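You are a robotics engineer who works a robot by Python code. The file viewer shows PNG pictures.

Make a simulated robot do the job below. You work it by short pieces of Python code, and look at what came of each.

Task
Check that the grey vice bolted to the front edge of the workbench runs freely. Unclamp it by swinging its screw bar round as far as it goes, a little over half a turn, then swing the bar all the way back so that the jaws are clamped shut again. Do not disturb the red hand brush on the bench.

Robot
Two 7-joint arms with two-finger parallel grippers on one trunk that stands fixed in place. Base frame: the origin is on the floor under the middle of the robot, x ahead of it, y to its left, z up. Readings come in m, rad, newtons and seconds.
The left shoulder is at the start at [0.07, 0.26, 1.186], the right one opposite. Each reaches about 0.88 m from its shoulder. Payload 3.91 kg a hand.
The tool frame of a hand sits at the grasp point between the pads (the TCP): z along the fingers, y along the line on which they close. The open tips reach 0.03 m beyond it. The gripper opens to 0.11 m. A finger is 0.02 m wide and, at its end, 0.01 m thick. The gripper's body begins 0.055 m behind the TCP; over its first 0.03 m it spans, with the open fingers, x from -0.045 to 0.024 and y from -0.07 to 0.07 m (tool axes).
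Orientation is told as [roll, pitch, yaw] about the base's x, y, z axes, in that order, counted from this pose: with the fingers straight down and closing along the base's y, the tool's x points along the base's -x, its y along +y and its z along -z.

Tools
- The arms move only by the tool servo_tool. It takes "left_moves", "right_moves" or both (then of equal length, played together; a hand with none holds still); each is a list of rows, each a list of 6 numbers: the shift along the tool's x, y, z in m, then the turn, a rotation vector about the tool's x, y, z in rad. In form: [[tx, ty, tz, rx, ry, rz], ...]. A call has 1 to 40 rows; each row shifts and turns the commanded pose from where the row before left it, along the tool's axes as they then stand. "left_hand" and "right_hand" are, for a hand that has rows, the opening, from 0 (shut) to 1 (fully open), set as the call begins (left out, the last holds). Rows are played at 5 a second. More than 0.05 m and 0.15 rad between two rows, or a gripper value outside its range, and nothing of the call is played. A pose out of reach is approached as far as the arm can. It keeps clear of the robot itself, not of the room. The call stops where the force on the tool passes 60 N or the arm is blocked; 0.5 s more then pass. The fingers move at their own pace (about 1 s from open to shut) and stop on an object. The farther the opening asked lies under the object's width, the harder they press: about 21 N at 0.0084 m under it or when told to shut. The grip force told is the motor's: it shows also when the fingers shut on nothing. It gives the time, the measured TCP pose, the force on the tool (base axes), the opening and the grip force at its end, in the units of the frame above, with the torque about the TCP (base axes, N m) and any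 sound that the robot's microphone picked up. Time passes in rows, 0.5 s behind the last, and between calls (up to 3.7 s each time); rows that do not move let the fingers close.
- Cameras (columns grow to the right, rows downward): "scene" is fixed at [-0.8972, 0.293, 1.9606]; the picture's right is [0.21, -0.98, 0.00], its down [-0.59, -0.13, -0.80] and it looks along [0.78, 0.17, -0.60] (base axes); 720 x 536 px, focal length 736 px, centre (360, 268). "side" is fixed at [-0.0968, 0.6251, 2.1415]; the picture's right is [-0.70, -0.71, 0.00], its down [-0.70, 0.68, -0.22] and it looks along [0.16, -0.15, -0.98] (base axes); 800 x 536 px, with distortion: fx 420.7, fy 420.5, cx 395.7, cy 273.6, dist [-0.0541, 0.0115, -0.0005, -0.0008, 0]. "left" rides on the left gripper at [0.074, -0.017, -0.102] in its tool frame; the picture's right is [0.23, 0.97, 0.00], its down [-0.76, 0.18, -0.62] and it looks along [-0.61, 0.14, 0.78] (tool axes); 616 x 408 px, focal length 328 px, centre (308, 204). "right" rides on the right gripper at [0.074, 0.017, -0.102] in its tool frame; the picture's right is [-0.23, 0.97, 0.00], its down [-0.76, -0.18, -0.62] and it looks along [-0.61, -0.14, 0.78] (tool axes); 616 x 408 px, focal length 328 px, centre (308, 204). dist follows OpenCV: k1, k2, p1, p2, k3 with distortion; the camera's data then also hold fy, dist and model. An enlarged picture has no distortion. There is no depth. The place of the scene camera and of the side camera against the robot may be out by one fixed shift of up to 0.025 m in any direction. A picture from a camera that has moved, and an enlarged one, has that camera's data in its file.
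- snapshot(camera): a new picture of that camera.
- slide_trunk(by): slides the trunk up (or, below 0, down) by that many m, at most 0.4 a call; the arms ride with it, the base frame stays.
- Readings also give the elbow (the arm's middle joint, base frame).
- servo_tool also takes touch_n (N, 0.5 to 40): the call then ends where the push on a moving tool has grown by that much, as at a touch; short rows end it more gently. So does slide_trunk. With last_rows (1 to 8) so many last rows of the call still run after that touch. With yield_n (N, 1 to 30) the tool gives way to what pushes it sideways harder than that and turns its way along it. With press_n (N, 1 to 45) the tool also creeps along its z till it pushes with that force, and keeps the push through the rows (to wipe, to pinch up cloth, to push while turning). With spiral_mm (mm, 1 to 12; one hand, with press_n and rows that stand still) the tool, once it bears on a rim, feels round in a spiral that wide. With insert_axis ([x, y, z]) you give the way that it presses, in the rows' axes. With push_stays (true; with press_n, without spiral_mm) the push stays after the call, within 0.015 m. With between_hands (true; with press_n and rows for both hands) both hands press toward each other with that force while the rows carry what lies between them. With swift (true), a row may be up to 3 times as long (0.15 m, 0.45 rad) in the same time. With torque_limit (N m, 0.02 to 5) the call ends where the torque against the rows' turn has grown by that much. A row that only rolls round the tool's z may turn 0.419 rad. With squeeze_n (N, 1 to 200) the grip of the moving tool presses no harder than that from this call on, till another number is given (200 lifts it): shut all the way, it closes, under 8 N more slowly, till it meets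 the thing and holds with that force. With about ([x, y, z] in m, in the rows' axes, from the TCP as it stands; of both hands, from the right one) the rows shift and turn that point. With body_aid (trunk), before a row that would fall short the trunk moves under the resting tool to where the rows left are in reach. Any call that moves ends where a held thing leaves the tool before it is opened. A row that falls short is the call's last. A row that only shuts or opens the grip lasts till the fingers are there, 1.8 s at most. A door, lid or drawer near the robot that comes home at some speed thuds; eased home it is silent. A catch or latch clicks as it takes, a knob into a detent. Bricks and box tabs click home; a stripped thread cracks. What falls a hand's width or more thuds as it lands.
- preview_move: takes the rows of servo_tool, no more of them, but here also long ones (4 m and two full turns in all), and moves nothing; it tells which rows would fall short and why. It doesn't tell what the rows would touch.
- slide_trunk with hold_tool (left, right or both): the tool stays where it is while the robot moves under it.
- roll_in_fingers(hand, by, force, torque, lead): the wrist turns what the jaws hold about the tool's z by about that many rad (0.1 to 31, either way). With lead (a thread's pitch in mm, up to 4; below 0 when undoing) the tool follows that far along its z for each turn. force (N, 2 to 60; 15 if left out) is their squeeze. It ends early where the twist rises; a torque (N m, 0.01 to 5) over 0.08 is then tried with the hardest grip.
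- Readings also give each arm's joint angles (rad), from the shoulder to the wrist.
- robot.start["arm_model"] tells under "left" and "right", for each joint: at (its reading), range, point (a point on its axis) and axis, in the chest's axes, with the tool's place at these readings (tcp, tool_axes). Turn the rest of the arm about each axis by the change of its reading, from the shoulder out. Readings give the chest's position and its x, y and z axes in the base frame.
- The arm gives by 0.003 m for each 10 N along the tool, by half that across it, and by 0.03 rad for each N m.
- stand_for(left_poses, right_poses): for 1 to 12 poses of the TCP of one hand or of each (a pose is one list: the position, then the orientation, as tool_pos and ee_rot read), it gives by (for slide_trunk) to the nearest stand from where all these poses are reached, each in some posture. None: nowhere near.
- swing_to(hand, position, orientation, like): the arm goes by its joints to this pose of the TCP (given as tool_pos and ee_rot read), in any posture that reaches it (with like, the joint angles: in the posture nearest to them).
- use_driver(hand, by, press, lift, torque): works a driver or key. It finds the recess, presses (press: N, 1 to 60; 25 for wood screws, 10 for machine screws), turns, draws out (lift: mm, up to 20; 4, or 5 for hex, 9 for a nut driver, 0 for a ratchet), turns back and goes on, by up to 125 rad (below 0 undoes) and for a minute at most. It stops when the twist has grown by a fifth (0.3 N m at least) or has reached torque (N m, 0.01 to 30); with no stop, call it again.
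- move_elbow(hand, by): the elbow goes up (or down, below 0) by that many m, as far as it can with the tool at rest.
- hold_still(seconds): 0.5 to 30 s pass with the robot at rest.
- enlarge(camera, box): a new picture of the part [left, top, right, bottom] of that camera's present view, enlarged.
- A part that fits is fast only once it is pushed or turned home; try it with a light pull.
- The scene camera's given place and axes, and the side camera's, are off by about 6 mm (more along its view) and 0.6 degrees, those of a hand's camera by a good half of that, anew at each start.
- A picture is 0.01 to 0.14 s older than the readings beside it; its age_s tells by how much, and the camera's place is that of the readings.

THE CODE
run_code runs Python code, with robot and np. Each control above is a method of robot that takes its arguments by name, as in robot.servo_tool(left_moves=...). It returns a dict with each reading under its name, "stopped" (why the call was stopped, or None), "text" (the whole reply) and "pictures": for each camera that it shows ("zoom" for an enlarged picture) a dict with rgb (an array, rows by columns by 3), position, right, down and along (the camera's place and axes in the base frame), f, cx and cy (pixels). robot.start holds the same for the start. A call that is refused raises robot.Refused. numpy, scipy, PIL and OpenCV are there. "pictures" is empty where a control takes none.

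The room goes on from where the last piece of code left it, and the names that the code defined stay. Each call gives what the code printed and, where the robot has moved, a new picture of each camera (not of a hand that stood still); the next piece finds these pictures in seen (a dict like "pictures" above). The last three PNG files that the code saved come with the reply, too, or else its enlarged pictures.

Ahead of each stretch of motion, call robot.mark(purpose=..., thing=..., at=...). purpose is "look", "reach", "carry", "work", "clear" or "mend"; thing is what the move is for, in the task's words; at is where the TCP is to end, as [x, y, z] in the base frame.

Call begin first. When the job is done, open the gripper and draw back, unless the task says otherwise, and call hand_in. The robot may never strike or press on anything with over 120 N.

Request:
begin()

```text
The code runs in /workdir/runs/start0.
time_s: 0.0
left_tool_pos: [0.422, 0.4715, 1.2205]
left_ee_rot: [0.0, 0.0, 0.0]
left_force: [-0.2, 0.1, -0.2]
left_wrist_torque: [-0.02, 0.01, 0.02]
left_opening: 0.11
left_grasp_force: 0.1
left_joint angles: [-0.227, 2.478, 0.321, 1.744, -1.332, 0.852, 2.115]
left_elbow: [0.1675, 0.4838, 1.475]
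right_tool_pos: [0.3828, 0.048, 1.2216]
right_ee_rot: [0.0, -0.001, 0.002]
right_force: [0.2, 0.0, -0.3]
right_wrist_torque: [-0.02, 0.01, 0.0]
right_opening: 0.1099
right_grasp_force: 0.1
right_joint angles: [2.709, -0.115, -2.037, 1.709, -0.686, 1.025, -2.674]
right_elbow: [0.2374, -0.1895, 1.52]
trunk travel left (down, up): [-0.696, 0.244]
chest position: [0.0009, 0.0009, 1.1857]
chest axes: [[1.0, -0.0002, -0.0001], [0.0002, 1.0, -0.0002], [0.0001, 0.0002, 1.0]]
at 0 s; pictures: scene, right, left, side
```

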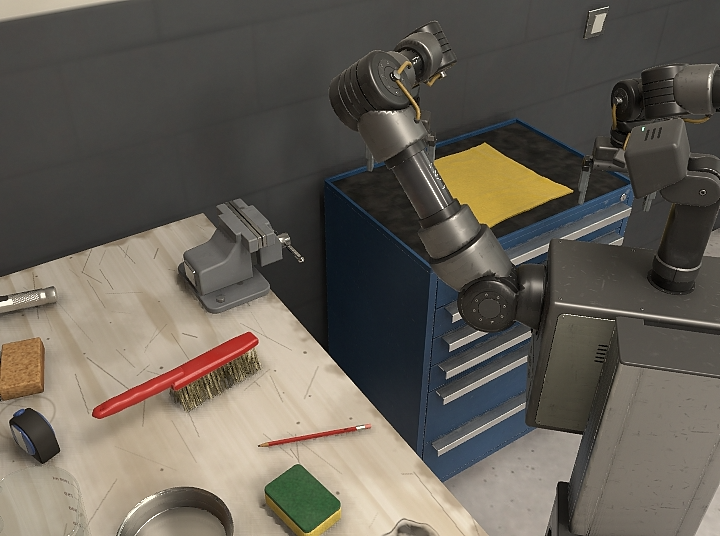

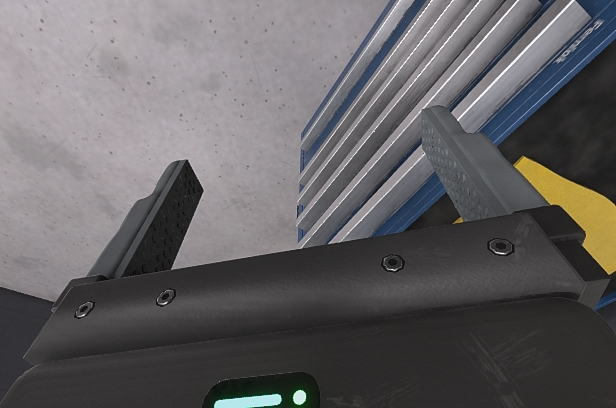

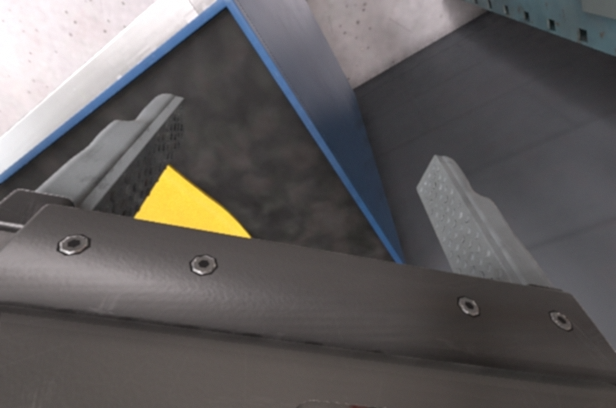

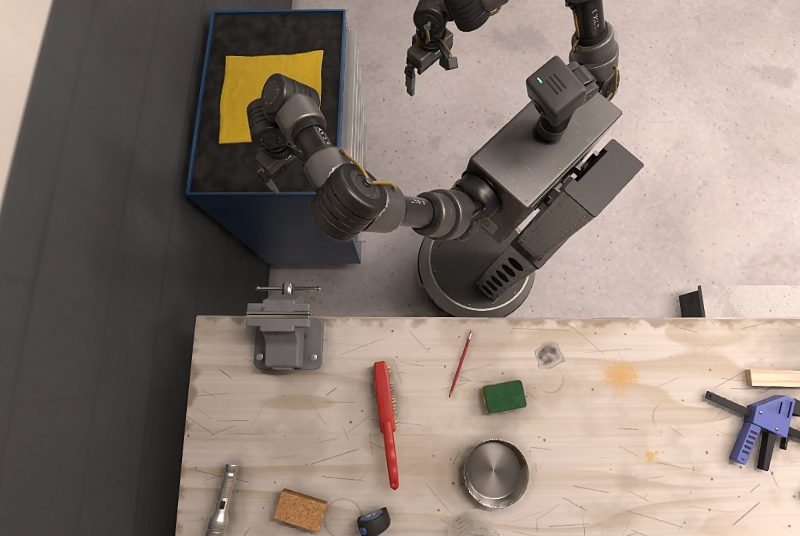

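```python
from PIL import Image
print(robot.start.keys())
for k,v in robot.start['pictures'].items():
    print(k,{a:b for a,b in v.items() if a!='rgb'})
print(robot.start['arm_model'])
z1=robot.enlarge(camera='scene',box=[170,180,330,320])
z2=robot.enlarge(camera='side',box=[230,265,350,385])
for z in (z1,z2):
    print(z['text']); print({a:b for a,b in z['pictures']['zoom'].items() if a!='rgb'}, z['pictures']['zoom']['rgb'].shape)
```

```text
dict_keys(['stopped', 'text', 'time_s', 'left_tool_pos', 'left_ee_rot', 'left_force', 'left_wrist_torque', 'left_opening', 'left_grasp_force', 'left_joint angles', 'left_elbow', 'right_tool_pos', 'right_ee_rot', 'right_force', 'right_wrist_torque', 'right_opening', 'right_grasp_force', 'right_joint angles', 'right_elbow', 'trunk travel left (down, up)', 'chest position', 'chest axes', 'pictures', 'arm_model'])
scene {'position': array([-0.8972,  0.293 ,  1.9606]), 'right': array([ 0.21  , -0.9777,  0.    ]), 'down': array([-0.59  , -0.1267, -0.7974]), 'along': array([ 0.7796,  0.1675, -0.6035]), 'f': 736.3, 'cx': 360.0, 'cy': 268.0, 'age_s': 0.025}
right {'position': array([0.3101, 0.0659, 1.3229]), 'right': array([2.282e-01, 9.736e-01, 6.000e-04]), 'down': array([ 0.7609, -0.1787,  0.6239]), 'along': array([ 0.6075, -0.1419, -0.7815]), 'f': 327.5, 'cx': 308.0, 'cy': 204.0, 'age_s': 0.028}
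left {'position': array([0.3505, 0.4548, 1.3246]), 'right': array([-2.268e-01,  9.740e-01, -1.000e-04]), 'down': array([0.7611, 0.1773, 0.6239]), 'along': array([ 0.6076,  0.1415, -0.7815]), 'f': 327.5, 'cx': 308.0, 'cy': 204.0, 'age_s': 0.024}
side {'position': array([-0.0968,  0.6251,  2.1415]), 'right': array([-0.7   , -0.7141,  0.    ]), 'down': array([-0.6965,  0.6827, -0.221 ]), 'along': array([ 0.1578, -0.1547, -0.9753]), 'f': 420.7, 'cx': 395.7, 'cy': 273.6, 'fy': 420.5, 'dist': array([-0.0541,  0.0115, -0.0005, -0.0008,  0.    ]), 'model': 'radial', 'age_s': 0.029}
{'left': {'at': [-0.22742, 2.47819, 0.32149, 1.74376, -1.33099, 0.85102, 2.11586], 'range': [[-1.15192, 2.96706], [-0.40143, 2.56563], [-2.56563, 2.56563], [0.03491, 2.51327], [-1.46608, 1.46608], [-2.00713, 2.00713], [-3.00197, 3.00197]], 'point': [[0.0699, 0.1875, 0.0001], [0.0699, 0.2599, 0.0001], [0.09, 0.3298, 0.0873], [0.1671, 0.4851, 0.2899], [0.3919, 0.4211, 0.277], [0.4222, 0.4709, 0.2259], [0.4222, 0.4709, 0.1709]], 'axis': [[0.0, -1.0, -0.0002], [0.9743, 0.0001, -0.2254], [-0.1776, -0.6156, -0.7678], [0.1762, 0.7477, -0.6402], [-0.3416, -0.5635, -0.7522], [-0.8549, 0.5187, -0.0004], [-0.0005, -0.0001, 1.0]], 'slides': [False, False, False, False, False, False, False], 'tcp': [0.4223, 0.4709, 0.0359], 'tool_axes': [[-1.0, 0.0003, -0.0005], [0.0003, 1.0, 0.0001], [0.0005, 0.0001, -1.0]]}, 'right': {'at': [2.70858, -0.11432, -2.03697, 1.70798, -0.68539, 1.02503, -2.67367], 'range': [[-1.15192, 2.96706], [-0.40143, 2.56563], [-2.56563, 2.56563], [0.03491, 2.51327], [-1.46608, 1.46608], [-2.00713, 2.00713], [-3.00197, 3.00197]], 'point': [[0.0699, -0.1881, 0.0], [0.0699, -0.2604, 0.0], [0.1172, -0.2475, 0.1024], [0.2389, -0.1898, 0.3326], [0.324, 0.0179, 0.2659], [0.3831, 0.0478, 0.2257], [0.3832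, 0.0478, 0.1707]], 'axis': [[0.0, -1.0, -0.0002], [0.9077, 0.0001, -0.4196], [0.4168, 0.1139, 0.9018], [-0.8324, 0.4465, 0.3283], [0.4629, 0.2342, 0.8549], [-0.4514, 0.8923, 0.0], [0.0004, 0.0002, -1.0]], 'slides': [False, False, False, False, False, False, False], 'tcp': [0.3832, 0.0478, 0.0357], 'tool_axes': [[-1.0, -0.0004, -0.0004], [-0.0004, 1.0, 0.0002], [0.0004, 0.0002, -1.0]]}}
3.83 times; it has an f, cx and cy of its own
{'position': array([-0.8972,  0.293 ,  1.9606]), 'right': array([ 0.21  , -0.9777,  0.    ]), 'down': array([-0.59  , -0.1267, -0.7974]), 'along': array([ 0.7796,  0.1675, -0.6035]), 'f': 2819.1, 'cx': 781.1, 'cy': 336.9, 'age_s': 0.025} (536, 720, 3)
4.43 times; it has an f, cx and cy of its own
{'position': array([-0.0968,  0.6251,  2.1415]), 'right': array([-0.7   , -0.7141,  0.    ]), 'down': array([-0.6965,  0.6827, -0.221 ]), 'along': array([ 0.1578, -0.1547, -0.9753]), 'f': 1862.2, 'cx': 871.8, 'cy': 38.3, 'age_s': 0.029} (538, 800, 3)
at 0 s; pictures: 002_zoom.png, 003_zoom.png
```

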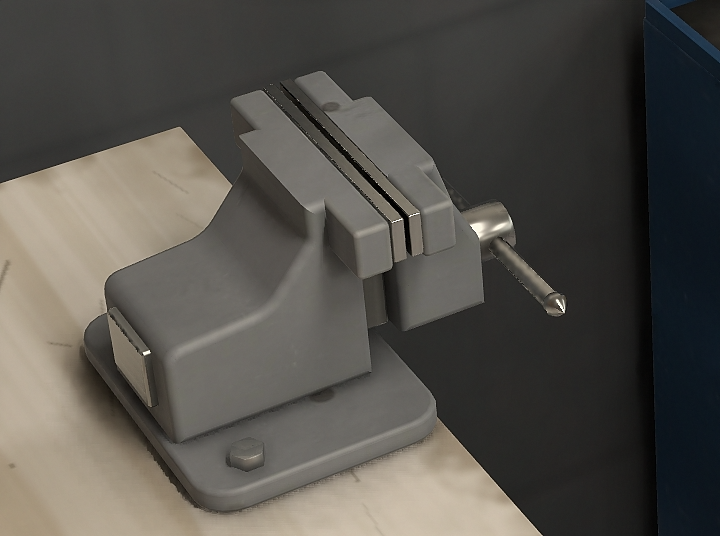

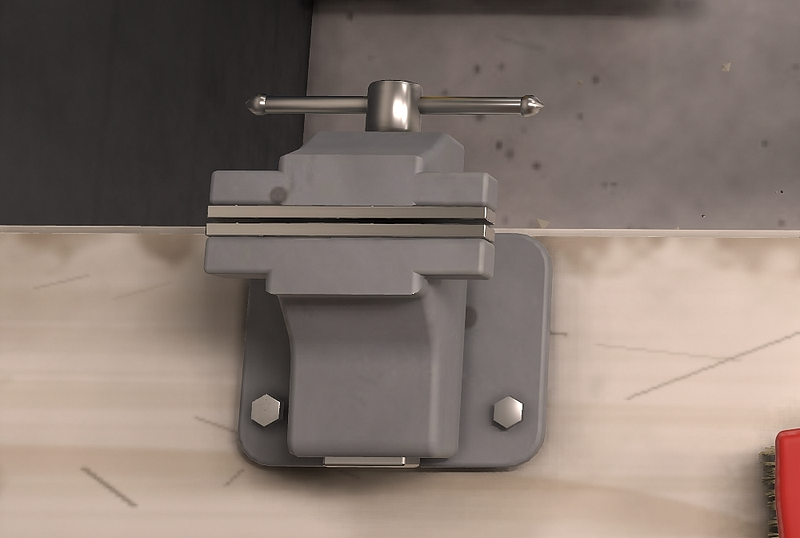

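```python
z1=robot.enlarge(camera='scene',box=[220,195,340,285])['pictures']['zoom']
z2=robot.enlarge(camera='side',box=[225,260,355,347])['pictures']['zoom']
for z in (z1,z2): print({a:b for a,b in z.items() if a!='rgb'}, z['rgb'].shape)
Z1,Z2=z1,z2
```

```text
{'position': array([-0.8972,  0.293 ,  1.9606]), 'right': array([ 0.21  , -0.9777,  0.    ]), 'down': array([-0.59  , -0.1267, -0.7974]), 'along': array([ 0.7796,  0.1675, -0.6035]), 'f': 4385.2, 'cx': 836.4, 'cy': 434.8, 'age_s': 0.025} (536, 720, 3)
{'position': array([-0.0968,  0.6251,  2.1415]), 'right': array([-0.7   , -0.7141,  0.    ]), 'down': array([-0.6965,  0.6827, -0.221 ]), 'along': array([ 0.1578, -0.1547, -0.9753]), 'f': 2557.4, 'cx': 1047.3, 'cy': 84.9, 'age_s': 0.029} (538, 800, 3)
at 0 s; pictures: 004_zoom.png, 005_zoom.png
```

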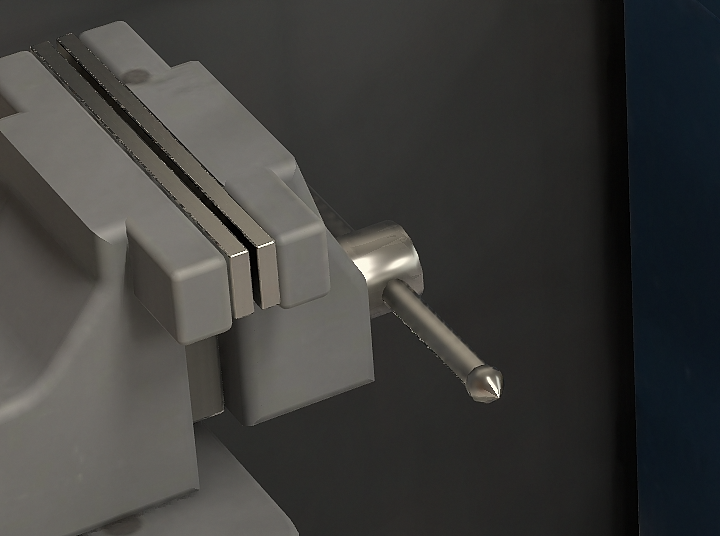

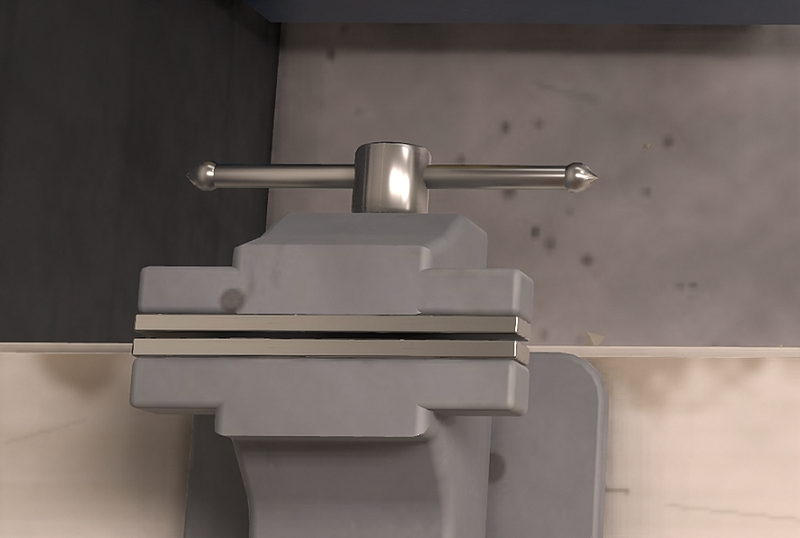

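```python
def ray(c,u,v):
    d=np.array(c['along'])+np.array(c['right'])*(u-c['cx'])/c['f']+np.array(c['down'])*(v-c['cy'])/c.get('fy',c['f'])
    return np.array(c['position']),d/np.linalg.norm(d)
def tri(*rs):
    A=np.zeros((3,3));b=np.zeros(3)
    for p,d in rs:
        M=np.eye(3)-np.outer(d,d);A+=M;b+=M@p
    x=np.linalg.solve(A,b)
    return x,[round(float(np.linalg.norm(np.cross(x-p,d))),4) for p,d in rs]
def onz(c,u,v,z):
    p,d=ray(c,u,v);return p+d*(z-p[2])/d[2]
def proj(c,X):
    q=np.array(X)-c['position'];w=q@c['along']
    return np.array([c['cx']+c['f']*(q@c['right'])/w,c['cy']+c.get('fy',c['f'])*(q@c['down'])/w])
np.set_printoptions(precision=4,suppress=True)
pts={'knob':((484,384),(579,177)),'tip':((497,396),(599,178)),'bar at hub':((393,290),(427,177)),
'jawA near':((238,254),(516,348)),'jawB near':((266,244),(517,324)),'jawA far':((40,44),(134,346)),'jawB far':((68,36),(136,322))}
P={}
for k,(a,b) in pts.items():
    P[k],e=tri(ray(Z1,*a),ray(Z2,*b));print(k,P[k],e)
z=P['knob'][2]
for k,uv in {'farknob':(205,176),'fartip':(186,177),'hub':(391,177),'hubfront':(393,145),'hubback':(391,213),'hubL':(354,177),'hubR':(430,177)}.items(): print(k,onz(Z2,*uv,z))
S0=robot.start['pictures']
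for k in S0: Image.fromarray(S0[k]['rgb']).save(f'start_{k}.png')
z=robot.enlarge(camera='side',box=[160,0,480,350])['pictures']['zoom'];Z3=z
Image.fromarray(z['rgb']).save('a.png')
z=robot.enlarge(camera='scene',box=[170,90,650,500])['pictures']['zoom'];Z4=z
Image.fromarray(z['rgb']).save('b.png')
```

```text
knob [0.1668 0.6302 1.1408] [0.0048, 0.0048]
tip [0.1609 0.6246 1.1412] [0.0046, 0.0046]
bar at hub [0.2091 0.6731 1.1413] [0.0045, 0.0045]
jawA near [0.1162 0.6884 1.2161] [0.0044, 0.0044]
jawB near [0.1225 0.682  1.2164] [0.0041, 0.0041]
jawA far [0.2134 0.7867 1.2169] [0.0044, 0.0044]
jawB far [0.2199 0.7801 1.2168] [0.0039, 0.0039]
farknob [0.2732 0.7318 1.1408]
fartip [0.2782 0.7374 1.1408]
hub [0.2211 0.6792 1.1408]
hubfront [0.2303 0.67   1.1408]
hubback [0.2101 0.6888 1.1408]
hubL [0.2314 0.6897 1.1408]
hubR [0.2102 0.6681 1.1408]
at 0 s; pictures: start_side.png, a.png, b.png
```

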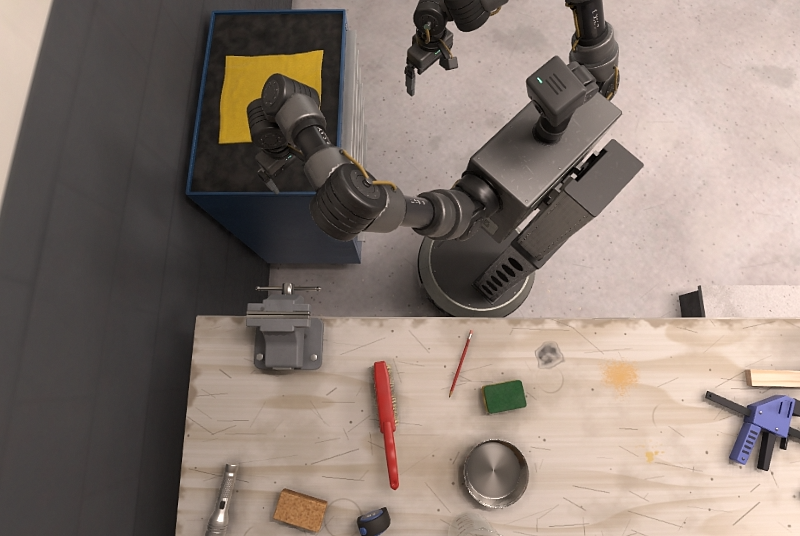

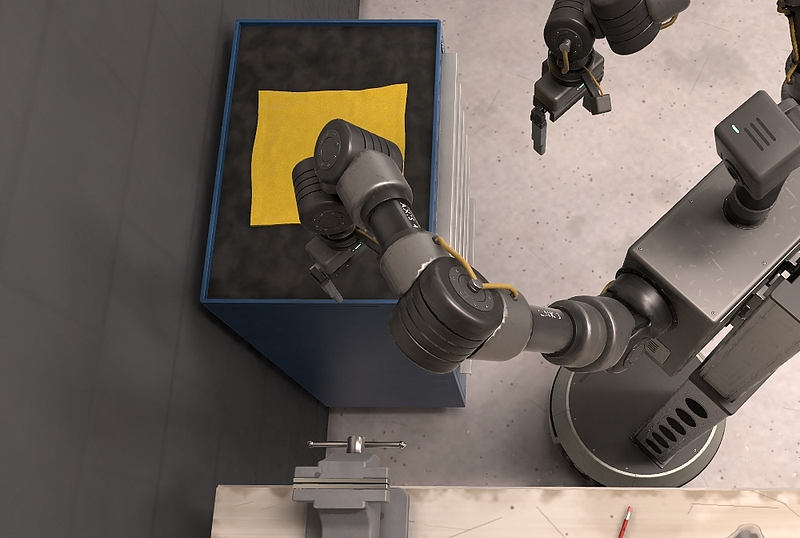

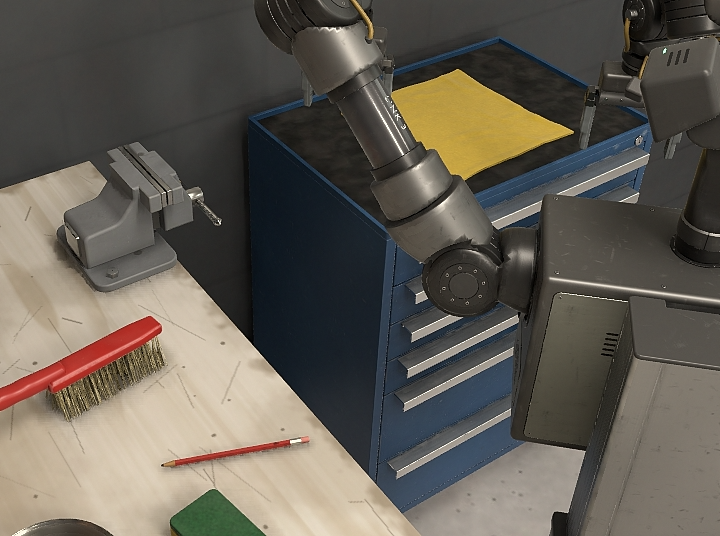

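```python
from scipy.spatial.transform import Rotation as Rot
from scipy.optimize import least_squares
a=np.array([-0.712,0.702,0]);a/=np.linalg.norm(a);up=np.array([0,0,1.]);b=np.cross(a,up)
H=np.array([0.2205,0.680,1.141])
loc=lambda X:np.array([(X-H)@a,(X-H)@b,(X-H)@up])
for k,(u,v) in {'cab wall near':((249,119),(201,302)),'cab wall far':((499,39),(237,21)),'bench corner':((90,161),(217,486))}.items():
    X,e=tri(ray(Z4,*u),ray(Z3,*v));print(k,X,e,loc(X))
for k,(u,v) in {'jaw front top':((322,222),(486,232)),'jaw top step':((296,160),(428,248))}.items():
    X,e=tri(ray(Z1,*u),ray(Z2,*v));print(k,X,e,loc(X))
# finger tips of right hand
for s in (1,-1):
    X=np.array([0.3828,0.048+s*0.06,1.2216-0.03]);print('rt',proj(Z4,X),proj(Z3,X))
    X=np.array([0.422,0.4715+s*0.06,1.2205-0.03]);print('lt',proj(Z4,X),proj(Z3,X))
M=robot.start['arm_model']['left']
at=np.array(M['at']);rng=np.array(M['range']);PT=np.array(M['point']);AX=np.array(M['axis']);AX/=np.linalg.norm(AX,axis=1)[:,None]
def fk(q,ch=np.array([0.0009,0.0009,1.1857])):
    R=np.eye(3);t=np.zeros(3);J=[]
    for i in range(7):
        J.append(R@PT[i]+t+ch)
        Ri=Rot.from_rotvec(AX[i]*(q[i]-at[i])).as_matrix()
        t=t+R@(PT[i]-Ri@PT[i]);R=R@Ri
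    return R@np.array(M['tcp'])+t+ch,R@np.array(M['tool_axes']).T,np.array(J)
R0=np.diag([-1.,1,-1])
def rpy2R(e): return Rot.from_euler('xyz',e).as_matrix()@R0
def R2rpy(R): return Rot.from_matrix(R@R0.T).as_euler('xyz')
def ik(p,R,q0,ch=np.array([0.0009,0.0009,1.1857]),w=0.003):
    def f(q):
        pp,RR,_=fk(q,ch)
        return np.r_[pp-p,0.3*Rot.from_matrix(RR@R.T).as_rotvec(),w*(q-q0)]
    s=least_squares(f,np.clip(q0,rng[:,0]+0.031,rng[:,1]-0.031),bounds=(rng[:,0]+0.03,rng[:,1]-0.03))
    return s.x,np.linalg.norm(s.fun[:6])
for end in (1,-1):
  for cam in (1,-1):
    print('end',end,'x along b*',cam)
    q=at.copy()
    x=cam*b;Rg=np.c_[x,np.cross(a,x),a]
    for th in np.linspace(0,-3.5,6):
        T=Rot.from_rotvec(a*th).as_matrix()
        q,e=ik(H+T@(end*0.05*b)-0.018*a,T@Rg,q)
        J=fk(q)[2]
        print(round(th,2),q.round(2),round(e,4),'elbow',J[3].round(2),'wrist',loc(J[5]).round(2))
```

```text
cab wall near [0.6885 0.7208 1.0001] [0.0044, 0.0044] [-0.3046  0.3576 -0.1409]
cab wall far [1.1521 0.2574 1.0007] [0.0047, 0.0047] [-0.9601  0.3531 -0.1403]
bench corner [0.3426 0.8996 1.0957] [0.0053, 0.0053] [ 0.0672  0.2421 -0.0453]
jaw front top [0.1574 0.6721 1.2034] [0.0085, 0.0085] [ 0.0393 -0.0499  0.0624]
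jaw top step [0.1657 0.6865 1.2178] [0.004, 0.004] [ 0.0436 -0.0338  0.0768]
rt [597.0871 152.9471] [536.322  145.3125]
lt [322.1319 110.6018] [335.5521 289.9748]
rt [681.4423 162.1841] [584.7777 103.3342]
lt [397.1388 118.6526] [390.2912 243.0743]
end 1 x along b* 1
0.0 [-0.93  2.54 -0.44  1.72 -1.44  0.08 -0.35] 0.0867 elbow [0.33 0.49 1.35] wrist [-0.14  0.06 -0.01]
-0.7 [-0.84  2.54 -0.49  1.76 -1.44  0.05  0.31] 0.1015 elbow [0.31 0.49 1.37] wrist [-0.13  0.05  0.02]
-1.4 [-0.77  2.54 -0.53  1.88 -1.44  0.03  1.08] 0.1154 elbow [0.3  0.49 1.38] wrist [-0.12  0.03  0.02]
-2.1 [-0.77  2.54 -0.53  2.04 -1.44  0.03  1.94] 0.1183 elbow [0.3  0.49 1.38] wrist [-0.12 -0.01  0.01]
-2.8 [-0.83  2.54 -0.48  2.16 -1.44  0.05  2.81] 0.1068 elbow [0.31 0.49 1.37] wrist [-0.12 -0.04 -0.01]
-3.5 [-0.81  2.54 -0.48  1.83 -1.44  0.18  2.97] 0.1357 elbow [0.31 0.49 1.38] wrist [-0.13  0.04  0.02]
end 1 x along b* -1
0.0 [-0.93  2.54 -0.44  1.72 -1.44  0.08  2.79] 0.0867 elbow [0.33 0.49 1.35] wrist [-0.14  0.06 -0.01]
-0.7 [-0.89  2.54 -0.51  1.39 -1.44  0.2   2.97] 0.1313 elbow [0.32 0.49 1.35] wrist [-0.12  0.12  0.06]
-1.4 [-1.12  2.54 -0.9   0.7  -1.44  0.82  2.97] 0.2226 elbow [0.35 0.5  1.3 ] wrist [-0.11  0.19  0.17]
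-2.1 [-1.12  2.54 -1.96  0.56 -1.44  1.98  2.97] 0.3153 elbow [0.33 0.5  1.32] wrist [-0.14  0.14  0.35]
-2.8 [-1.12  2.54 -2.12  0.83 -1.44  1.98  2.97] 0.4395 elbow [0.33 0.5  1.33] wrist [-0.1   0.1   0.36]
-3.5 [-1.12  2.54 -2.54  1.48 -1.44  1.98  2.97] 0.5761 elbow [0.33 0.49 1.34] wrist [-0.08 -0.07  0.42]
end -1 x along b* 1
0.0 [-0.87  2.54 -0.45  2.18 -1.44  0.07  0.05] 0.0984 elbow [0.32 0.49 1.36] wrist [-0.13 -0.04 -0.02]
-0.7 [-0.94  2.54 -0.39  2.12 -1.44  0.09  0.76] 0.0833 elbow [0.33 0.49 1.34] wrist [-0.14 -0.03 -0.04]
-1.4 [-1.    2.54 -0.37  1.99 -1.44  0.1   1.37] 0.0754 elbow [0.34 0.49 1.33] wrist [-0.15 -0.   -0.05]
-2.1 [-1.    2.54 -0.38  1.84 -1.44  0.1   1.92] 0.0749 elbow [0.34 0.49 1.33] wrist [-0.15  0.03 -0.05]
-2.8 [-0.96  2.54 -0.42  1.74 -1.44  0.09  2.49] 0.0812 elbow [0.34 0.49 1.34] wrist [-0.14  0.05 -0.02]
-3.5 [-0.88  2.54 -0.47  1.63 -1.44  0.1   2.97] 0.0973 elbow [0.32 0.49 1.36] wrist [-0.13  0.08  0.02]
end -1 x along b* -1
0.0 [-0.81  2.54 -0.48  2.06 -1.44  0.1   2.97] 0.105 elbow [0.31 0.49 1.37] wrist [-0.13 -0.01 -0.01]
-0.7 [-0.92  2.54 -0.5   1.51 -1.44  0.31  2.97] 0.1807 elbow [0.33 0.49 1.35] wrist [-0.13  0.1   0.03]
-1.4 [-1.12  2.54 -0.69  0.85 -1.44  0.73  2.97] 0.268 elbow [0.35 0.49 1.29] wrist [-0.12  0.19  0.11]
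-2.1 [-1.12  2.52 -1.49  0.51 -1.44  1.66  2.97] 0.3587 elbow [0.33 0.5  1.31] wrist [-0.12  0.17  0.29]
-2.8 [-1.12  2.54 -1.94  0.62 -1.44  1.98  2.97] 0.4507 elbow [0.33 0.5  1.32] wrist [-0.12  0.13  0.34]
-3.5 [-1.12  2.54 -2.33  1.02 -1.44  1.98  2.97] 0.5813 elbow [0.33 0.49 1.33] wrist [-0.09  0.05  0.4 ]
at 0 s; pictures: none, as the robot has not moved
```

```python
import time
def rotm(ax,t):
    K=np.array([[0,-ax[2],ax[1]],[ax[2],0,-ax[0]],[-ax[1],ax[0],0]]);return np.eye(3)+np.sin(t)*K+(1-np.cos(t))*K@K
CH=np.array([0.0009,0.0009,1.1857]);TCP0=np.array(M['tcp']);TA=np.array(M['tool_axes']).T
def fk(q,ch=CH,axes=False):
    R=np.eye(3);t=np.zeros(3);J=[];A=[]
    for i in range(7):
        J.append(R@PT[i]+t+ch);A.append(R@AX[i])
        Ri=rotm(AX[i],q[i]-at[i])
        t=t+R@(PT[i]-Ri@PT[i]);R=R@Ri
    o=(R@TCP0+t+ch,R@TA,np.array(J))
    return o+(np.array(A),) if axes else o
def ik(p,R,q0,ch=CH,w=0.002,mg=0.03):
    def f(q):
        pp,RR,_=fk(q,ch)
        return np.r_[pp-p,0.3*Rot.from_matrix(RR@R.T).as_rotvec(),w*(q-q0)]
    def jac(q):
        pp,RR,J,A=fk(q,ch,True)
        return np.r_[np.cross(A,pp-J).T,0.3*A.T,w*np.eye(7)]
    s=least_squares(f,np.clip(q0,rng[:,0]+mg+.001,rng[:,1]-mg-.001),jac=jac,bounds=(rng[:,0]+mg,rng[:,1]-mg),max_nfev=60)
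    return s.x,np.linalg.norm(s.fun[:6])
rs=np.random.default_rng(0)
x=up;Rg=np.c_[x,np.cross(a,x),a]
t0=time.time()
for dz in (0,0.2,-0.2):
    sols=[]
    for i in range(60):
        q,e=ik(H-0.018*a,Rg,rs.uniform(rng[:,0],rng[:,1]),CH+dz*up,w=0.0005)
        if e<0.002: sols.append(q)
    sols.sort(key=lambda q:(np.sign(q[5]),q[0]))
    print('dz',dz,len(sols),time.time()-t0)
    for q in sols:
        J=fk(q,CH+dz*up)[2];print(q.round(2),'elbow',J[3].round(2),loc(J[3]).round(2),'marg',np.minimum(q-rng[:,0],rng[:,1]-q)[:6].min().round(2))
print(robot.stand_for(left_poses=[list(H-0.018*a)+list(R2rpy(Rg))])['text'])
```

```text
dz 0 18 0.6576700210571289
[0.77 0.25 0.56 2.02 1.44 0.28 1.92] elbow [0.34 0.37 0.94] [-0.3  -0.13 -0.2 ] marg 0.03
[0.77 0.25 0.56 2.02 1.44 0.28 1.92] elbow [0.34 0.37 0.94] [-0.3  -0.13 -0.2 ] marg 0.03
[0.77 0.25 0.56 2.02 1.43 0.28 1.92] elbow [0.34 0.37 0.94] [-0.3  -0.13 -0.2 ] marg 0.03
[0.83 0.16 0.67 2.03 1.27 0.32 1.9 ] elbow [0.36 0.34 0.96] [-0.34 -0.14 -0.19] marg 0.2
[0.99 0.01 0.93 2.06 0.92 0.38 1.84] elbow [0.4  0.29 0.99] [-0.4  -0.15 -0.15] marg 0.41
[ 1.01 -0.01  0.96  2.06  0.87  0.38  1.84] elbow [0.4  0.28 1.  ] [-0.41 -0.16 -0.14] marg 0.39
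[ 1.04 -0.03  1.    2.06  0.81  0.39  1.83] elbow [0.41 0.28 1.01] [-0.42 -0.16 -0.13] marg 0.37
[ 1.1  -0.07  1.09  2.07  0.69  0.4   1.81] elbow [0.42 0.26 1.03] [-0.43 -0.16 -0.11] marg 0.34
[ 1.12 -0.08  1.12  2.07  0.66  0.4   1.8 ] elbow [0.42 0.26 1.03] [-0.44 -0.16 -0.11] marg 0.33
[ 1.31 -0.14  1.39  2.08  0.32  0.43  1.74] elbow [0.44 0.24 1.09] [-0.47 -0.16 -0.05] marg 0.26
[ 1.73 -0.1   1.96  2.07 -0.39  0.42  1.61] elbow [0.45 0.25 1.23] [-0.46 -0.15  0.09] marg 0.3
[ 1.74 -0.09  1.97  2.07 -0.4   0.42  1.61] elbow [0.45 0.25 1.24] [-0.46 -0.14  0.1 ] marg 0.31
[ 1.77 -0.08  2.01  2.07 -0.46  0.42  1.6 ] elbow [0.45 0.26 1.25] [-0.46 -0.14  0.11] marg 0.32
[ 1.82 -0.05  2.08  2.07 -0.55  0.41  1.58] elbow [0.44 0.27 1.26] [-0.45 -0.14  0.12] marg 0.35
[ 1.91  0.01  2.22  2.06 -0.73  0.4   1.55] elbow [0.43 0.29 1.29] [-0.43 -0.13  0.15] marg 0.34
[ 1.94  0.04  2.27  2.06 -0.8   0.39  1.54] elbow [0.43 0.3  1.3 ] [-0.42 -0.13  0.16] marg 0.29
[ 1.95  0.05  2.29  2.06 -0.82  0.39  1.53] elbow [0.43 0.3  1.31] [-0.41 -0.12  0.17] marg 0.28
[ 1.97  0.06  2.31  2.06 -0.86  0.38  1.53] elbow [0.43 0.31 1.31] [-0.41 -0.12  0.17] marg 0.26
dz 0.2 21 1.317929983139038
[0.52 0.06 0.8  1.71 1.44 0.3  2.58] elbow [0.28 0.31 1.07] [-0.3  -0.23 -0.07] marg 0.03
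[0.52 0.06 0.8  1.71 1.44 0.3  2.58] elbow [0.28 0.31 1.07] [-0.3  -0.23 -0.07] marg 0.03
[0.53 0.05 0.82 1.71 1.41 0.31 2.57] elbow [0.28 0.3  1.07] [-0.31 -0.23 -0.07] marg 0.05
[ 0.67 -0.06  1.07  1.76  1.1   0.43  2.49] elbow [0.32 0.26 1.1 ] [-0.36 -0.23 -0.04] marg 0.34
[ 0.72 -0.09  1.16  1.77  1.    0.46  2.46] elbow [0.33 0.26 1.11] [-0.38 -0.23 -0.03] marg 0.31
[ 0.8  -0.12  1.29  1.79  0.84  0.5   2.41] elbow [0.35 0.24 1.13] [-0.4  -0.22 -0.01] marg 0.28
[ 0.84 -0.14  1.35  1.79  0.77  0.51  2.38] elbow [0.36 0.24 1.14] [-0.41 -0.22 -0.  ] marg 0.27
[ 0.94 -0.16  1.51  1.81  0.57  0.55  2.31] elbow [0.38 0.23 1.16] [-0.43 -0.21  0.02] marg 0.25
[ 0.98 -0.16  1.57  1.81  0.49  0.56  2.29] elbow [0.38 0.23 1.17] [-0.43 -0.2   0.03] marg 0.24
[ 0.98 -0.16  1.57  1.81  0.48  0.56  2.28] elbow [0.39 0.23 1.17] [-0.43 -0.2   0.03] marg 0.24
[ 1.04 -0.16  1.68  1.82  0.36  0.57  2.24] elbow [0.4  0.23 1.19] [-0.44 -0.2   0.05] marg 0.24
[ 1.07 -0.15  1.72  1.82  0.31  0.57  2.22] elbow [0.4  0.23 1.2 ] [-0.44 -0.19  0.06] marg 0.25
[ 1.11 -0.15  1.78  1.82  0.23  0.58  2.2 ] elbow [0.41 0.23 1.21] [-0.45 -0.19  0.07] marg 0.25
[ 1.15 -0.14  1.84  1.83  0.14  0.58  2.17] elbow [0.41 0.24 1.22] [-0.45 -0.18  0.08] marg 0.26
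[ 1.28 -0.09  2.06  1.83 -0.15  0.58  2.06] elbow [0.43 0.26 1.26] [-0.45 -0.16  0.12] marg 0.31
[ 1.29 -0.08  2.08  1.83 -0.17  0.58  2.06] elbow [0.43 0.26 1.27] [-0.45 -0.15  0.12] marg 0.32
[ 1.33 -0.06  2.15  1.82 -0.26  0.58  2.02] elbow [0.43 0.27 1.28] [-0.44 -0.14  0.14] marg 0.34
[ 1.45  0.05  2.38  1.81 -0.59  0.54  1.91] elbow [0.44 0.3  1.32] [-0.42 -0.11  0.18] marg 0.18
[ 1.52  0.14  2.54  1.79 -0.81  0.5   1.84] elbow [0.44 0.33 1.34] [-0.4  -0.09  0.2 ] marg 0.03
[ 1.52  0.14  2.54  1.79 -0.81  0.5   1.84] elbow [0.44 0.33 1.34] [-0.4  -0.09  0.2 ] marg 0.03
[ 1.52  0.14  2.54  1.79 -0.81  0.5   1.84] elbow [0.44 0.33 1.34] [-0.4  -0.09  0.2 ] marg 0.03
dz -0.2 22 1.9809362888336182
[1.25 0.44 0.27 1.9  1.44 0.29 1.53] elbow [0.4  0.43 0.91] [-0.3  -0.05 -0.23] marg 0.03
[1.25 0.44 0.27 1.9  1.44 0.29 1.53] elbow [0.4  0.43 0.91] [-0.3  -0.05 -0.23] marg 0.03
[1.25 0.44 0.27 1.9  1.44 0.29 1.53] elbow [0.4  0.43 0.91] [-0.3  -0.05 -0.23] marg 0.03
[1.25 0.44 0.27 1.9  1.44 0.29 1.53] elbow [0.4  0.43 0.91] [-0.3  -0.05 -0.23] marg 0.03
[1.25 0.44 0.27 1.9  1.44 0.29 1.53] elbow [0.4  0.43 0.91] [-0.3  -0.05 -0.23] marg 0.03
[1.25 0.44 0.27 1.9  1.44 0.29 1.53] elbow [0.4  0.43 0.91] [-0.3  -0.05 -0.23] marg 0.03
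[1.26 0.42 0.3  1.91 1.4  0.3  1.52] elbow [0.41 0.42 0.91] [-0.31 -0.05 -0.23] marg 0.07
[1.3  0.32 0.42 1.92 1.23 0.35 1.49] elbow [0.42 0.39 0.92] [-0.34 -0.06 -0.22] marg 0.24
[ 1.55 -0.02  0.94  1.97  0.49  0.47  1.33] elbow [0.45 0.28 1.  ] [-0.45 -0.12 -0.14] marg 0.38
[ 1.57 -0.03  0.97  1.97  0.45  0.48  1.32] elbow [0.45 0.27 1.  ] [-0.45 -0.13 -0.14] marg 0.37
[ 1.9  -0.16  1.46  1.98 -0.19  0.49  1.15] elbow [0.43 0.23 1.11] [-0.46 -0.17 -0.03] marg 0.24
[ 1.99 -0.16  1.59  1.98 -0.35  0.48  1.11] elbow [0.42 0.23 1.14] [-0.46 -0.18 -0.  ] marg 0.24
[ 2.07 -0.15  1.71  1.97 -0.49  0.47  1.08] elbow [0.4  0.23 1.16] [-0.44 -0.19  0.02] marg 0.25
[ 2.23 -0.11  1.93  1.96 -0.77  0.44  1.01] elbow [0.38 0.25 1.21] [-0.42 -0.2   0.07] marg 0.29
[ 2.23 -0.11  1.94  1.96 -0.78  0.44  1.01] elbow [0.38 0.25 1.21] [-0.41 -0.2   0.07] marg 0.29
[ 2.25 -0.1   1.97  1.96 -0.82  0.43  1.  ] elbow [0.37 0.25 1.22] [-0.41 -0.2   0.08] marg 0.3
[ 2.28 -0.09  2.01  1.95 -0.87  0.42  0.99] elbow [0.37 0.26 1.22] [-0.4  -0.2   0.08] marg 0.31
[ 2.3  -0.08  2.04  1.95 -0.91  0.42  0.98] elbow [0.36 0.26 1.23] [-0.4  -0.2   0.09] marg 0.33
[ 2.31 -0.07  2.06  1.95 -0.93  0.41  0.98] elbow [0.36 0.26 1.23] [-0.39 -0.2   0.09] marg 0.33
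[ 2.46  0.04  2.3   1.92 -1.25  0.34  0.91] elbow [0.32 0.3  1.27] [-0.34 -0.2   0.13] marg 0.22
[ 2.47  0.06  2.32  1.92 -1.28  0.33  0.91] elbow [0.32 0.3  1.27] [-0.33 -0.2   0.13] marg 0.19
[ 2.52  0.11  2.41  1.91 -1.39  0.3   0.89] elbow [0.31 0.32 1.28] [-0.31 -0.19  0.14] marg 0.07
solution.py:74: UserWarning: Gimbal lock detected. Setting third angle to zero since it is not possible to uniquely determine all angles.
by: 0.0
at 0 s; pictures: scene, side
```

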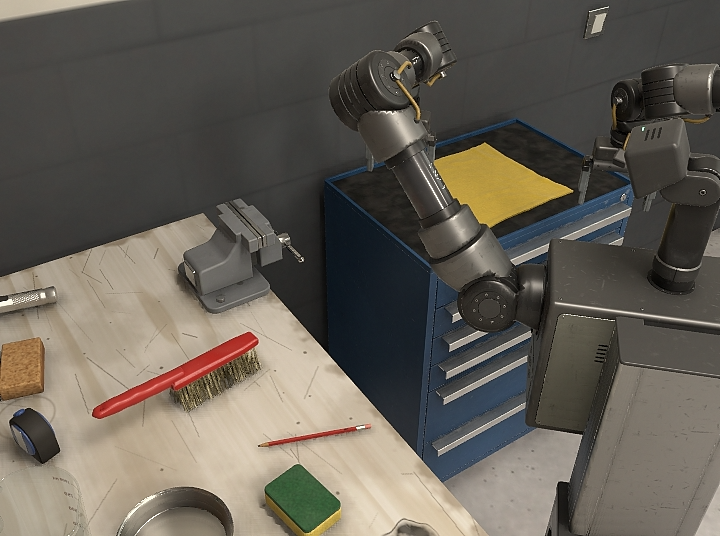

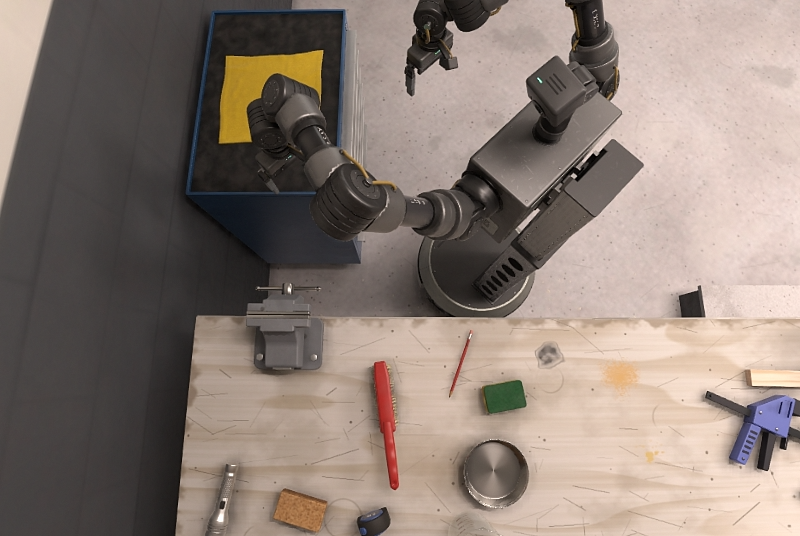

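```python
import warnings;warnings.filterwarnings('ignore')
x=-b;Rg=np.c_[x,np.cross(a,x),a]
def boxd(X,lo,hi):
    L=loc(X);return np.linalg.norm(np.maximum(np.maximum(np.array(lo)-L,L-np.array(hi)),0))
OB={'vice':([0.012,-0.08,-0.05],[0.21,0.08,0.08]),'bar':([-0.015,-0.085,-0.017],[0.02,0.085,0.017]),'bench':([0.065,-2,-1],[1,0.245,-0.04]),'brush':([0.14,-0.32,-0.05],[0.5,-0.18,0.03]),'cab':([-0.97,-0.13,-2],[-0.3,0.36,-0.135]),'wall':([-3,0.36,-2],[3,1,2])}
def spheres(q,ch):
    p,R,J=fk(q,ch);S=[]
    for t in np.linspace(0,1,5): S.append((J[1]+(J[3]-J[1])*t,0.075))
    for t in np.linspace(0.25,1,4): S.append((J[3]+(J[4]-J[3])*t,0.06))
    S.append((J[5],0.06))
    for v,r in (([0,0,-0.12],0.05),([0,0.05,-0.075],0.04),([0,-0.05,-0.075],0.04),([0.074,-0.017,-0.11],0.035),([0,0.06,0.02],0.015),([0,-0.06,0.02],0.015),([0,0.06,-0.02],0.02),([0,-0.06,-0.02],0.02)): S.append((p+R@np.array(v),r))
    return S
def clear(q,ch):
    S=spheres(q,ch);return {k:round(min(boxd(X,*o)-r for X,r in S),3) for k,o in OB.items()}
def path(q0,q1,ch,show=False):
    p0=fk(q0,ch)[0];p1=fk(q1,ch)[0];d=p1-p0;dev=0;low=9;C={k:9 for k in OB}
    for t in np.linspace(0,1,21):
        q=q0+(q1-q0)*t;p,R,J=fk(q,ch)
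        s=np.clip((p-p0)@d/(d@d),0,1);dev=max(dev,np.linalg.norm(p-p0-s*d));low=min(low,p[2]-min(p0[2],p1[2]))
        c=clear(q,ch);C={k:float(min(C[k],c[k])) for k in C}
        if show: print(round(t,2),loc(p).round(3),'z',R[:,2].round(2),'elbow',J[3].round(2))
    return round(dev,3),round(low,3),C
for dz in (0.12,0.18,0.22):
    ch=CH+dz*up
    for seed in ([0.9,-0.14,1.35,1.79,0.77,0.51,-2.3],[1.2,-0.13,1.84,1.83,0.14,0.58,-2.5],[1.45,0.05,2.38,1.81,-0.59,0.54,-2.8]):
        q1,e=ik(H+0.05*b-0.09*a,Rg,np.array(seed),ch)
        print(dz,q1.round(2),round(e,4),fk(q1,ch)[2][3].round(2),path(at,q1,ch))
ch=CH+0.18*up
q=np.array([1.2,-0.13,1.84,1.83,0.14,0.58,-2.5])
q1,e=ik(H+0.05*b-0.09*a,Rg,q,ch);path(at,q1,ch,True)
for th in np.linspace(0,-3.6,7):
    T=rotm(a,th);q,e=ik(H+T@(0.05*b)-0.018*a,T@Rg,q,ch);print(round(th,2),q.round(2),round(e,4),fk(q,ch)[2][3].round(2))
```

```text
0.12 [ 1.02 -0.15  1.21  1.71  0.81  0.7  -2.47] 0.0 [0.4  0.23 1.12] (np.float64(0.334), np.float64(0.0), {'vice': -0.055, 'bar': -0.063, 'bench': 0.028, 'brush': 0.067, 'cab': -0.006, 'wall': 0.218})
0.12 [ 1.3  -0.2   1.7   1.75  0.17  0.77 -2.72] 0.0 [0.43 0.22 1.2 ] (np.float64(0.381), np.float64(0.0), {'vice': -0.059, 'bar': -0.053, 'bench': 0.041, 'brush': 0.073, 'cab': 0.04, 'wall': 0.232})
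0.12 [ 1.54 -0.11  2.14  1.74 -0.44  0.75 -2.97] 0.0 [0.45 0.25 1.28] (np.float64(0.43), np.float64(0.0), {'vice': -0.064, 'bar': -0.04, 'bench': 0.031, 'brush': 0.076, 'cab': 0.076, 'wall': 0.241})
0.18 [ 0.98 -0.15  1.32  1.6   0.81  0.74 -2.31] 0.0 [0.39 0.23 1.16] (np.float64(0.353), np.float64(0.0), {'vice': -0.041, 'bar': -0.026, 'bench': 0.062, 'brush': 0.094, 'cab': 0.043, 'wall': 0.204})
0.18 [ 1.23 -0.18  1.78  1.65  0.16  0.82 -2.61] 0.0 [0.43 0.22 1.23] (np.float64(0.397), np.float64(0.0), {'vice': -0.035, 'bar': -0.015, 'bench': 0.05, 'brush': 0.104, 'cab': 0.076, 'wall': 0.228})
0.18 [ 1.48 -0.04  2.31  1.62 -0.61  0.78 -2.96] 0.0 [0.45 0.27 1.31] (np.float64(0.45), np.float64(0.0), {'vice': -0.059, 'bar': -0.034, 'bench': 0.035, 'brush': 0.111, 'cab': 0.076, 'wall': 0.241})
0.22 [ 0.97 -0.14  1.39  1.51  0.8   0.79 -2.21] 0.0 [0.39 0.24 1.19] (np.float64(0.369), np.float64(0.0), {'vice': -0.031, 'bar': -0.015, 'bench': 0.059, 'brush': 0.116, 'cab': 0.076, 'wall': 0.195})
0.22 [ 1.19 -0.15  1.84  1.57  0.15  0.87 -2.54] 0.0 [0.42 0.23 1.26] (np.float64(0.408), np.float64(0.0), {'vice': -0.035, 'bar': -0.015, 'bench': 0.049, 'brush': 0.124, 'cab': 0.076, 'wall': 0.223})
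0.22 [ 1.39 -0.02  2.33  1.53 -0.61  0.82 -2.92] 0.0 [0.44 0.28 1.32] (np.float64(0.453), np.float64(0.0), {'vice': -0.04, 'bar': -0.023, 'bench': 0.035, 'brush': 0.134, 'cab': 0.076, 'wall': 0.238})
0.0 [-0.291 -0.006  0.261] z [ 0.  0. -1.] elbow [0.17 0.49 1.66]
0.05 [-0.309 -0.004  0.278] z [ 0.16 -0.17 -0.97] elbow [0.14 0.52 1.63]
0.1 [-0.323 -0.005  0.306] z [ 0.32 -0.33 -0.89] elbow [0.12 0.56 1.6 ]
0.15 [-0.33  -0.007  0.341] z [ 0.45 -0.48 -0.75] elbow [0.1  0.58 1.56]
0.2 [-0.327 -0.012  0.382] z [ 0.55 -0.61 -0.57] elbow [0.09 0.61 1.52]
0.25 [-0.313 -0.018  0.425] z [ 0.61 -0.71 -0.36] elbow [0.08 0.62 1.48]
0.3 [-0.287 -0.026  0.466] z [ 0.62 -0.78 -0.12] elbow [0.08 0.63 1.43]
0.35 [-0.248 -0.034  0.502] z [ 0.58 -0.8   0.12] elbow [0.09 0.64 1.39]
0.4 [-0.2   -0.041  0.527] z [ 0.5  -0.79  0.35] elbow [0.1  0.64 1.34]
0.45 [-0.144 -0.047  0.54 ] z [ 0.38 -0.74  0.56] elbow [0.12 0.63 1.3 ]
0.5 [-0.085 -0.05   0.538] z [ 0.23 -0.65  0.73] elbow [0.15 0.62 1.26]
0.55 [-0.026 -0.049  0.521] z [ 0.05 -0.53  0.85] elbow [0.18 0.6  1.23]
0.6 [ 0.027 -0.044  0.487] z [-0.13 -0.38  0.91] elbow [0.21 0.57 1.2 ]
0.65 [ 0.07  -0.035  0.44 ] z [-0.3  -0.22  0.93] elbow [0.25 0.54 1.18]
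0.7 [ 0.099 -0.021  0.381] z [-0.46 -0.06  0.89] elbow [0.28 0.51 1.17]
0.75 [ 0.111 -0.005  0.314] z [-0.59  0.11  0.8 ] elbow [0.32 0.47 1.16]
0.8 [0.105 0.012 0.243] z [-0.69  0.27  0.67] elbow [0.35 0.42 1.16]
0.85 [0.08  0.029 0.173] z [-0.75  0.41  0.52] elbow [0.38 0.37 1.17]
0.9 [0.038 0.042 0.107] z [-0.77  0.53  0.35] elbow [0.4  0.33 1.19]
0.95 [-0.02   0.05   0.049] z [-0.76  0.63  0.17] elbow [0.42 0.28 1.21]
1.0 [-0.09  0.05  0.  ] z [-0.71  0.7  -0.  ] elbow [0.43 0.22 1.23]
0.0 [ 1.19 -0.06  1.79  1.68  0.15  0.66 -2.62] 0.0 [0.42 0.27 1.22]
-0.6 [ 1.27 -0.07  1.84  1.77  0.03  0.62 -2.11] 0.0 [0.43 0.26 1.25]
-1.2 [ 1.34 -0.1   1.9   1.88 -0.06  0.55 -1.56] 0.0 [0.44 0.25 1.27]
-1.8 [ 1.39 -0.13  1.98  1.99 -0.14  0.49 -0.95] 0.0 [0.44 0.24 1.28]
-2.4 [ 1.39 -0.14  2.07  2.05 -0.2   0.45 -0.3 ] 0.0 [0.44 0.23 1.28]
-3.0 [ 1.38 -0.13  2.17  2.04 -0.26  0.45  0.36] 0.0 [0.44 0.24 1.28]
-3.6 [ 1.36 -0.09  2.26  1.96 -0.34  0.49  0.97] 0.0 [0.44 0.25 1.27]
at 0 s; pictures: none, as the robot has not moved
```

```python
from scipy.optimize import minimize
LM=np.c_[a,b,up]
LO=np.array([o[0] for o in OB.values()]);HI=np.array([o[1] for o in OB.values()])
HV=np.array([[0,0,-0.12],[0,0.05,-0.075],[0,-0.05,-0.075],[0.074,-0.017,-0.11],[0,0.06,0.02],[0,-0.06,0.02],[0,0.06,-0.02],[0,-0.06,-0.02]])
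RAD=np.r_[[0.075]*5,[0.06]*5,0.05,0.04,0.04,0.035,0.015,0.015,0.02,0.02]
def state(q,ch):
    p,R,J=fk(q,ch)
    X=np.r_[J[1]+np.outer(np.linspace(0,1,5),J[3]-J[1]),J[3]+np.outer(np.linspace(.25,1,4),J[4]-J[3]),J[5:6],p+HV@R.T]
    L=(X-H)@LM
    D=np.linalg.norm(np.maximum(np.maximum(LO[:,None]-L,L-HI[:,None]),0),axis=2)-RAD
    dz=ch[2]-CH[2]
    SELF=np.array([[0.383,0.048,1.22,0.08],[0.383,0.048,1.32,0.09],[0.36,0.03,1.43,0.08],[0.05,0,1.55,0.14]]);SELF[:,2]+=dz
    ds=(np.linalg.norm(X[2:,None]-SELF[None,:,:3],axis=2)-RAD[2:,None]-SELF[None,:,3]).min()
    return p,R,np.r_[D.min(axis=1),ds]
def legcost(q0,q1,ch,n=9):
    S=[state(q0+(q1-q0)*t,ch) for t in np.linspace(0,1,n)]
    Pp=np.array([s[0] for s in S]);d=Pp[-1]-Pp[0]
    s=np.clip((Pp-Pp[0])@d/(d@d+1e-9),0,1);dev=np.linalg.norm(Pp-Pp[0]-np.outer(s,d),axis=1).max()
    low=min(Pp[0,2],Pp[-1,2])-Pp[:,2].min()
    ln=np.linalg.norm(np.diff(Pp,axis=0),axis=1).sum()
    rot=sum(np.arccos(np.clip((np.trace(S[i][1].T@S[i+1][1])-1)/2,-1,1)) for i in range(n-1))
    C=np.array([s[2] for s in S])
    return ln,rot,dev,low,C
ch=CH+0.2*up
qpre,e=ik(H+0.05*b-0.11*a,Rg,np.array([1.1,-0.14,1.7,1.6,0.35,0.8,-2.45]),ch);print(qpre,e,state(qpre,ch)[2])
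def cost(v):
    c=0
    for q0,q1 in ((at,v),(v,qpre)):
        ln,rot,dev,low,C=legcost(q0,q1,ch)
        c+=ln+0.06*rot+0.03*np.abs(q1-q0).max()+0.02*np.linalg.norm(q1-q0)+200*max(0,dev-0.14)**2+200*max(0,low-0.02)**2+200*(np.maximum(0,0.05-C)**2).sum()
    return c
res=[];t0=time.time()
for i in range(8):
    v0=np.clip(at+(qpre-at)*rs.uniform(.35,.8)+rs.normal(0,0.35,7),rng[:,0]+0.12,rng[:,1]-0.12)
    s=minimize(cost,v0,method='SLSQP',bounds=list(zip(rng[:,0]+0.12,rng[:,1]-0.12)),options={'maxiter':50})
    res.append((s.fun,s.x));print(round(s.fun,3),s.x.round(2),round(time.time()-t0))
    if time.time()-t0>40:break
res.sort(key=lambda r:r[0]);v=res[0][1]
for q0,q1 in ((at,v),(v,qpre)):
    r=legcost(q0,q1,ch,21);print(np.array(r[:4]),r[4].min(axis=0))
    for t in np.linspace(0,1,7):
        p,R,J=fk(q0+(q1-q0)*t,ch);print(loc(p).round(2),(R[:,2]@LM).round(2),(R[:,0]@LM).round(2),'elbow',loc(J[3]).round(2))
```

```text
[ 1.1545 -0.1994  1.6758  1.5823  0.3655  0.8796 -2.4665] 1.9425446650365064e-06 [0.087  0.0715 0.14   0.3104 0.075  0.25   0.0856]
1.579 [ 1.    1.11  0.24  0.96 -1.35  1.66 -0.75] 1
1.579 [ 1.    1.11  0.24  0.96 -1.35  1.67 -0.75] 2
1.579 [ 1.    1.11  0.28  0.91 -1.35  1.6  -0.75] 2
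1.652 [ 1.34  0.62  0.36  1.06 -1.26  1.89 -0.84] 2
1.579 [ 1.    1.11  0.24  0.96 -1.35  1.68 -0.75] 3
1.651 [ 1.34  0.62  0.37  1.06 -1.22  1.89 -0.88] 4
1.58 [ 1.    1.12  0.18  1.02 -1.35  1.74 -0.75] 4
1.591 [ 1.15  0.91  0.28  0.98 -1.35  1.77 -0.75] 5
[0.2381 3.9189 0.0273 0.    ] [0.0414 0.0959 0.1722 0.162  0.3197 0.1194 0.2236]
[-0.29 -0.01  0.28] [-0.  0. -1.] [ 0.71 -0.7  -0.  ] elbow [-0.1  -0.18  0.53]
[-0.27  0.    0.33] [-0.41 -0.09 -0.91] [ 0.84 -0.41 -0.34] elbow [-0.01 -0.17  0.49]
[-0.24  0.01  0.37] [-0.75 -0.17 -0.64] [ 0.65 -0.04 -0.76] elbow [ 0.05 -0.17  0.42]
[-0.2   0.02  0.4 ] [-0.93 -0.27 -0.25] [ 0.15  0.34 -0.93] elbow [ 0.08 -0.15  0.34]
[-0.17  0.03  0.42] [-0.91 -0.39  0.18] [-0.4   0.63 -0.67] elbow [ 0.06 -0.12  0.27]
[-0.15  0.05  0.43] [-0.68 -0.51  0.53] [-0.65  0.75 -0.11] elbow [ 0.02 -0.09  0.21]
[-0.15  0.07  0.44] [-0.31 -0.59  0.74] [-0.48  0.77  0.42] elbow [-0.06 -0.05  0.18]
[0.5569 4.585  0.0986 0.    ] [0.0483 0.0342 0.1183 0.2042 0.075  0.1117 0.0856]
[-0.15  0.07  0.44] [-0.31 -0.59  0.74] [-0.48  0.77  0.42] elbow [-0.06 -0.05  0.18]
[-0.17  0.07  0.45] [-0.13 -0.64  0.76] [0.15 0.74 0.65] elbow [-0.12 -0.04  0.15]
[-0.14  0.08  0.46] [ 0.1  -0.59  0.8 ] [0.74 0.58 0.33] elbow [-0.19 -0.04  0.12]
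[-0.1   0.1   0.42] [ 0.39 -0.46  0.8 ] [ 0.92  0.26 -0.31] elbow [-0.27 -0.06  0.1 ]
[-0.06  0.12  0.32] [ 0.7  -0.26  0.67] [ 0.62 -0.25 -0.74] elbow [-0.34 -0.09  0.09]
[-0.06  0.11  0.17] [ 0.92 -0.08  0.38] [ 0.19 -0.77 -0.61] elbow [-0.41 -0.14  0.09]
[-0.11  0.05 -0.  ] [ 1.  0. -0.] [ 0. -1. -0.] elbow [-0.46 -0.19  0.09]
at 0 s; pictures: none, as the robot has not moved
```

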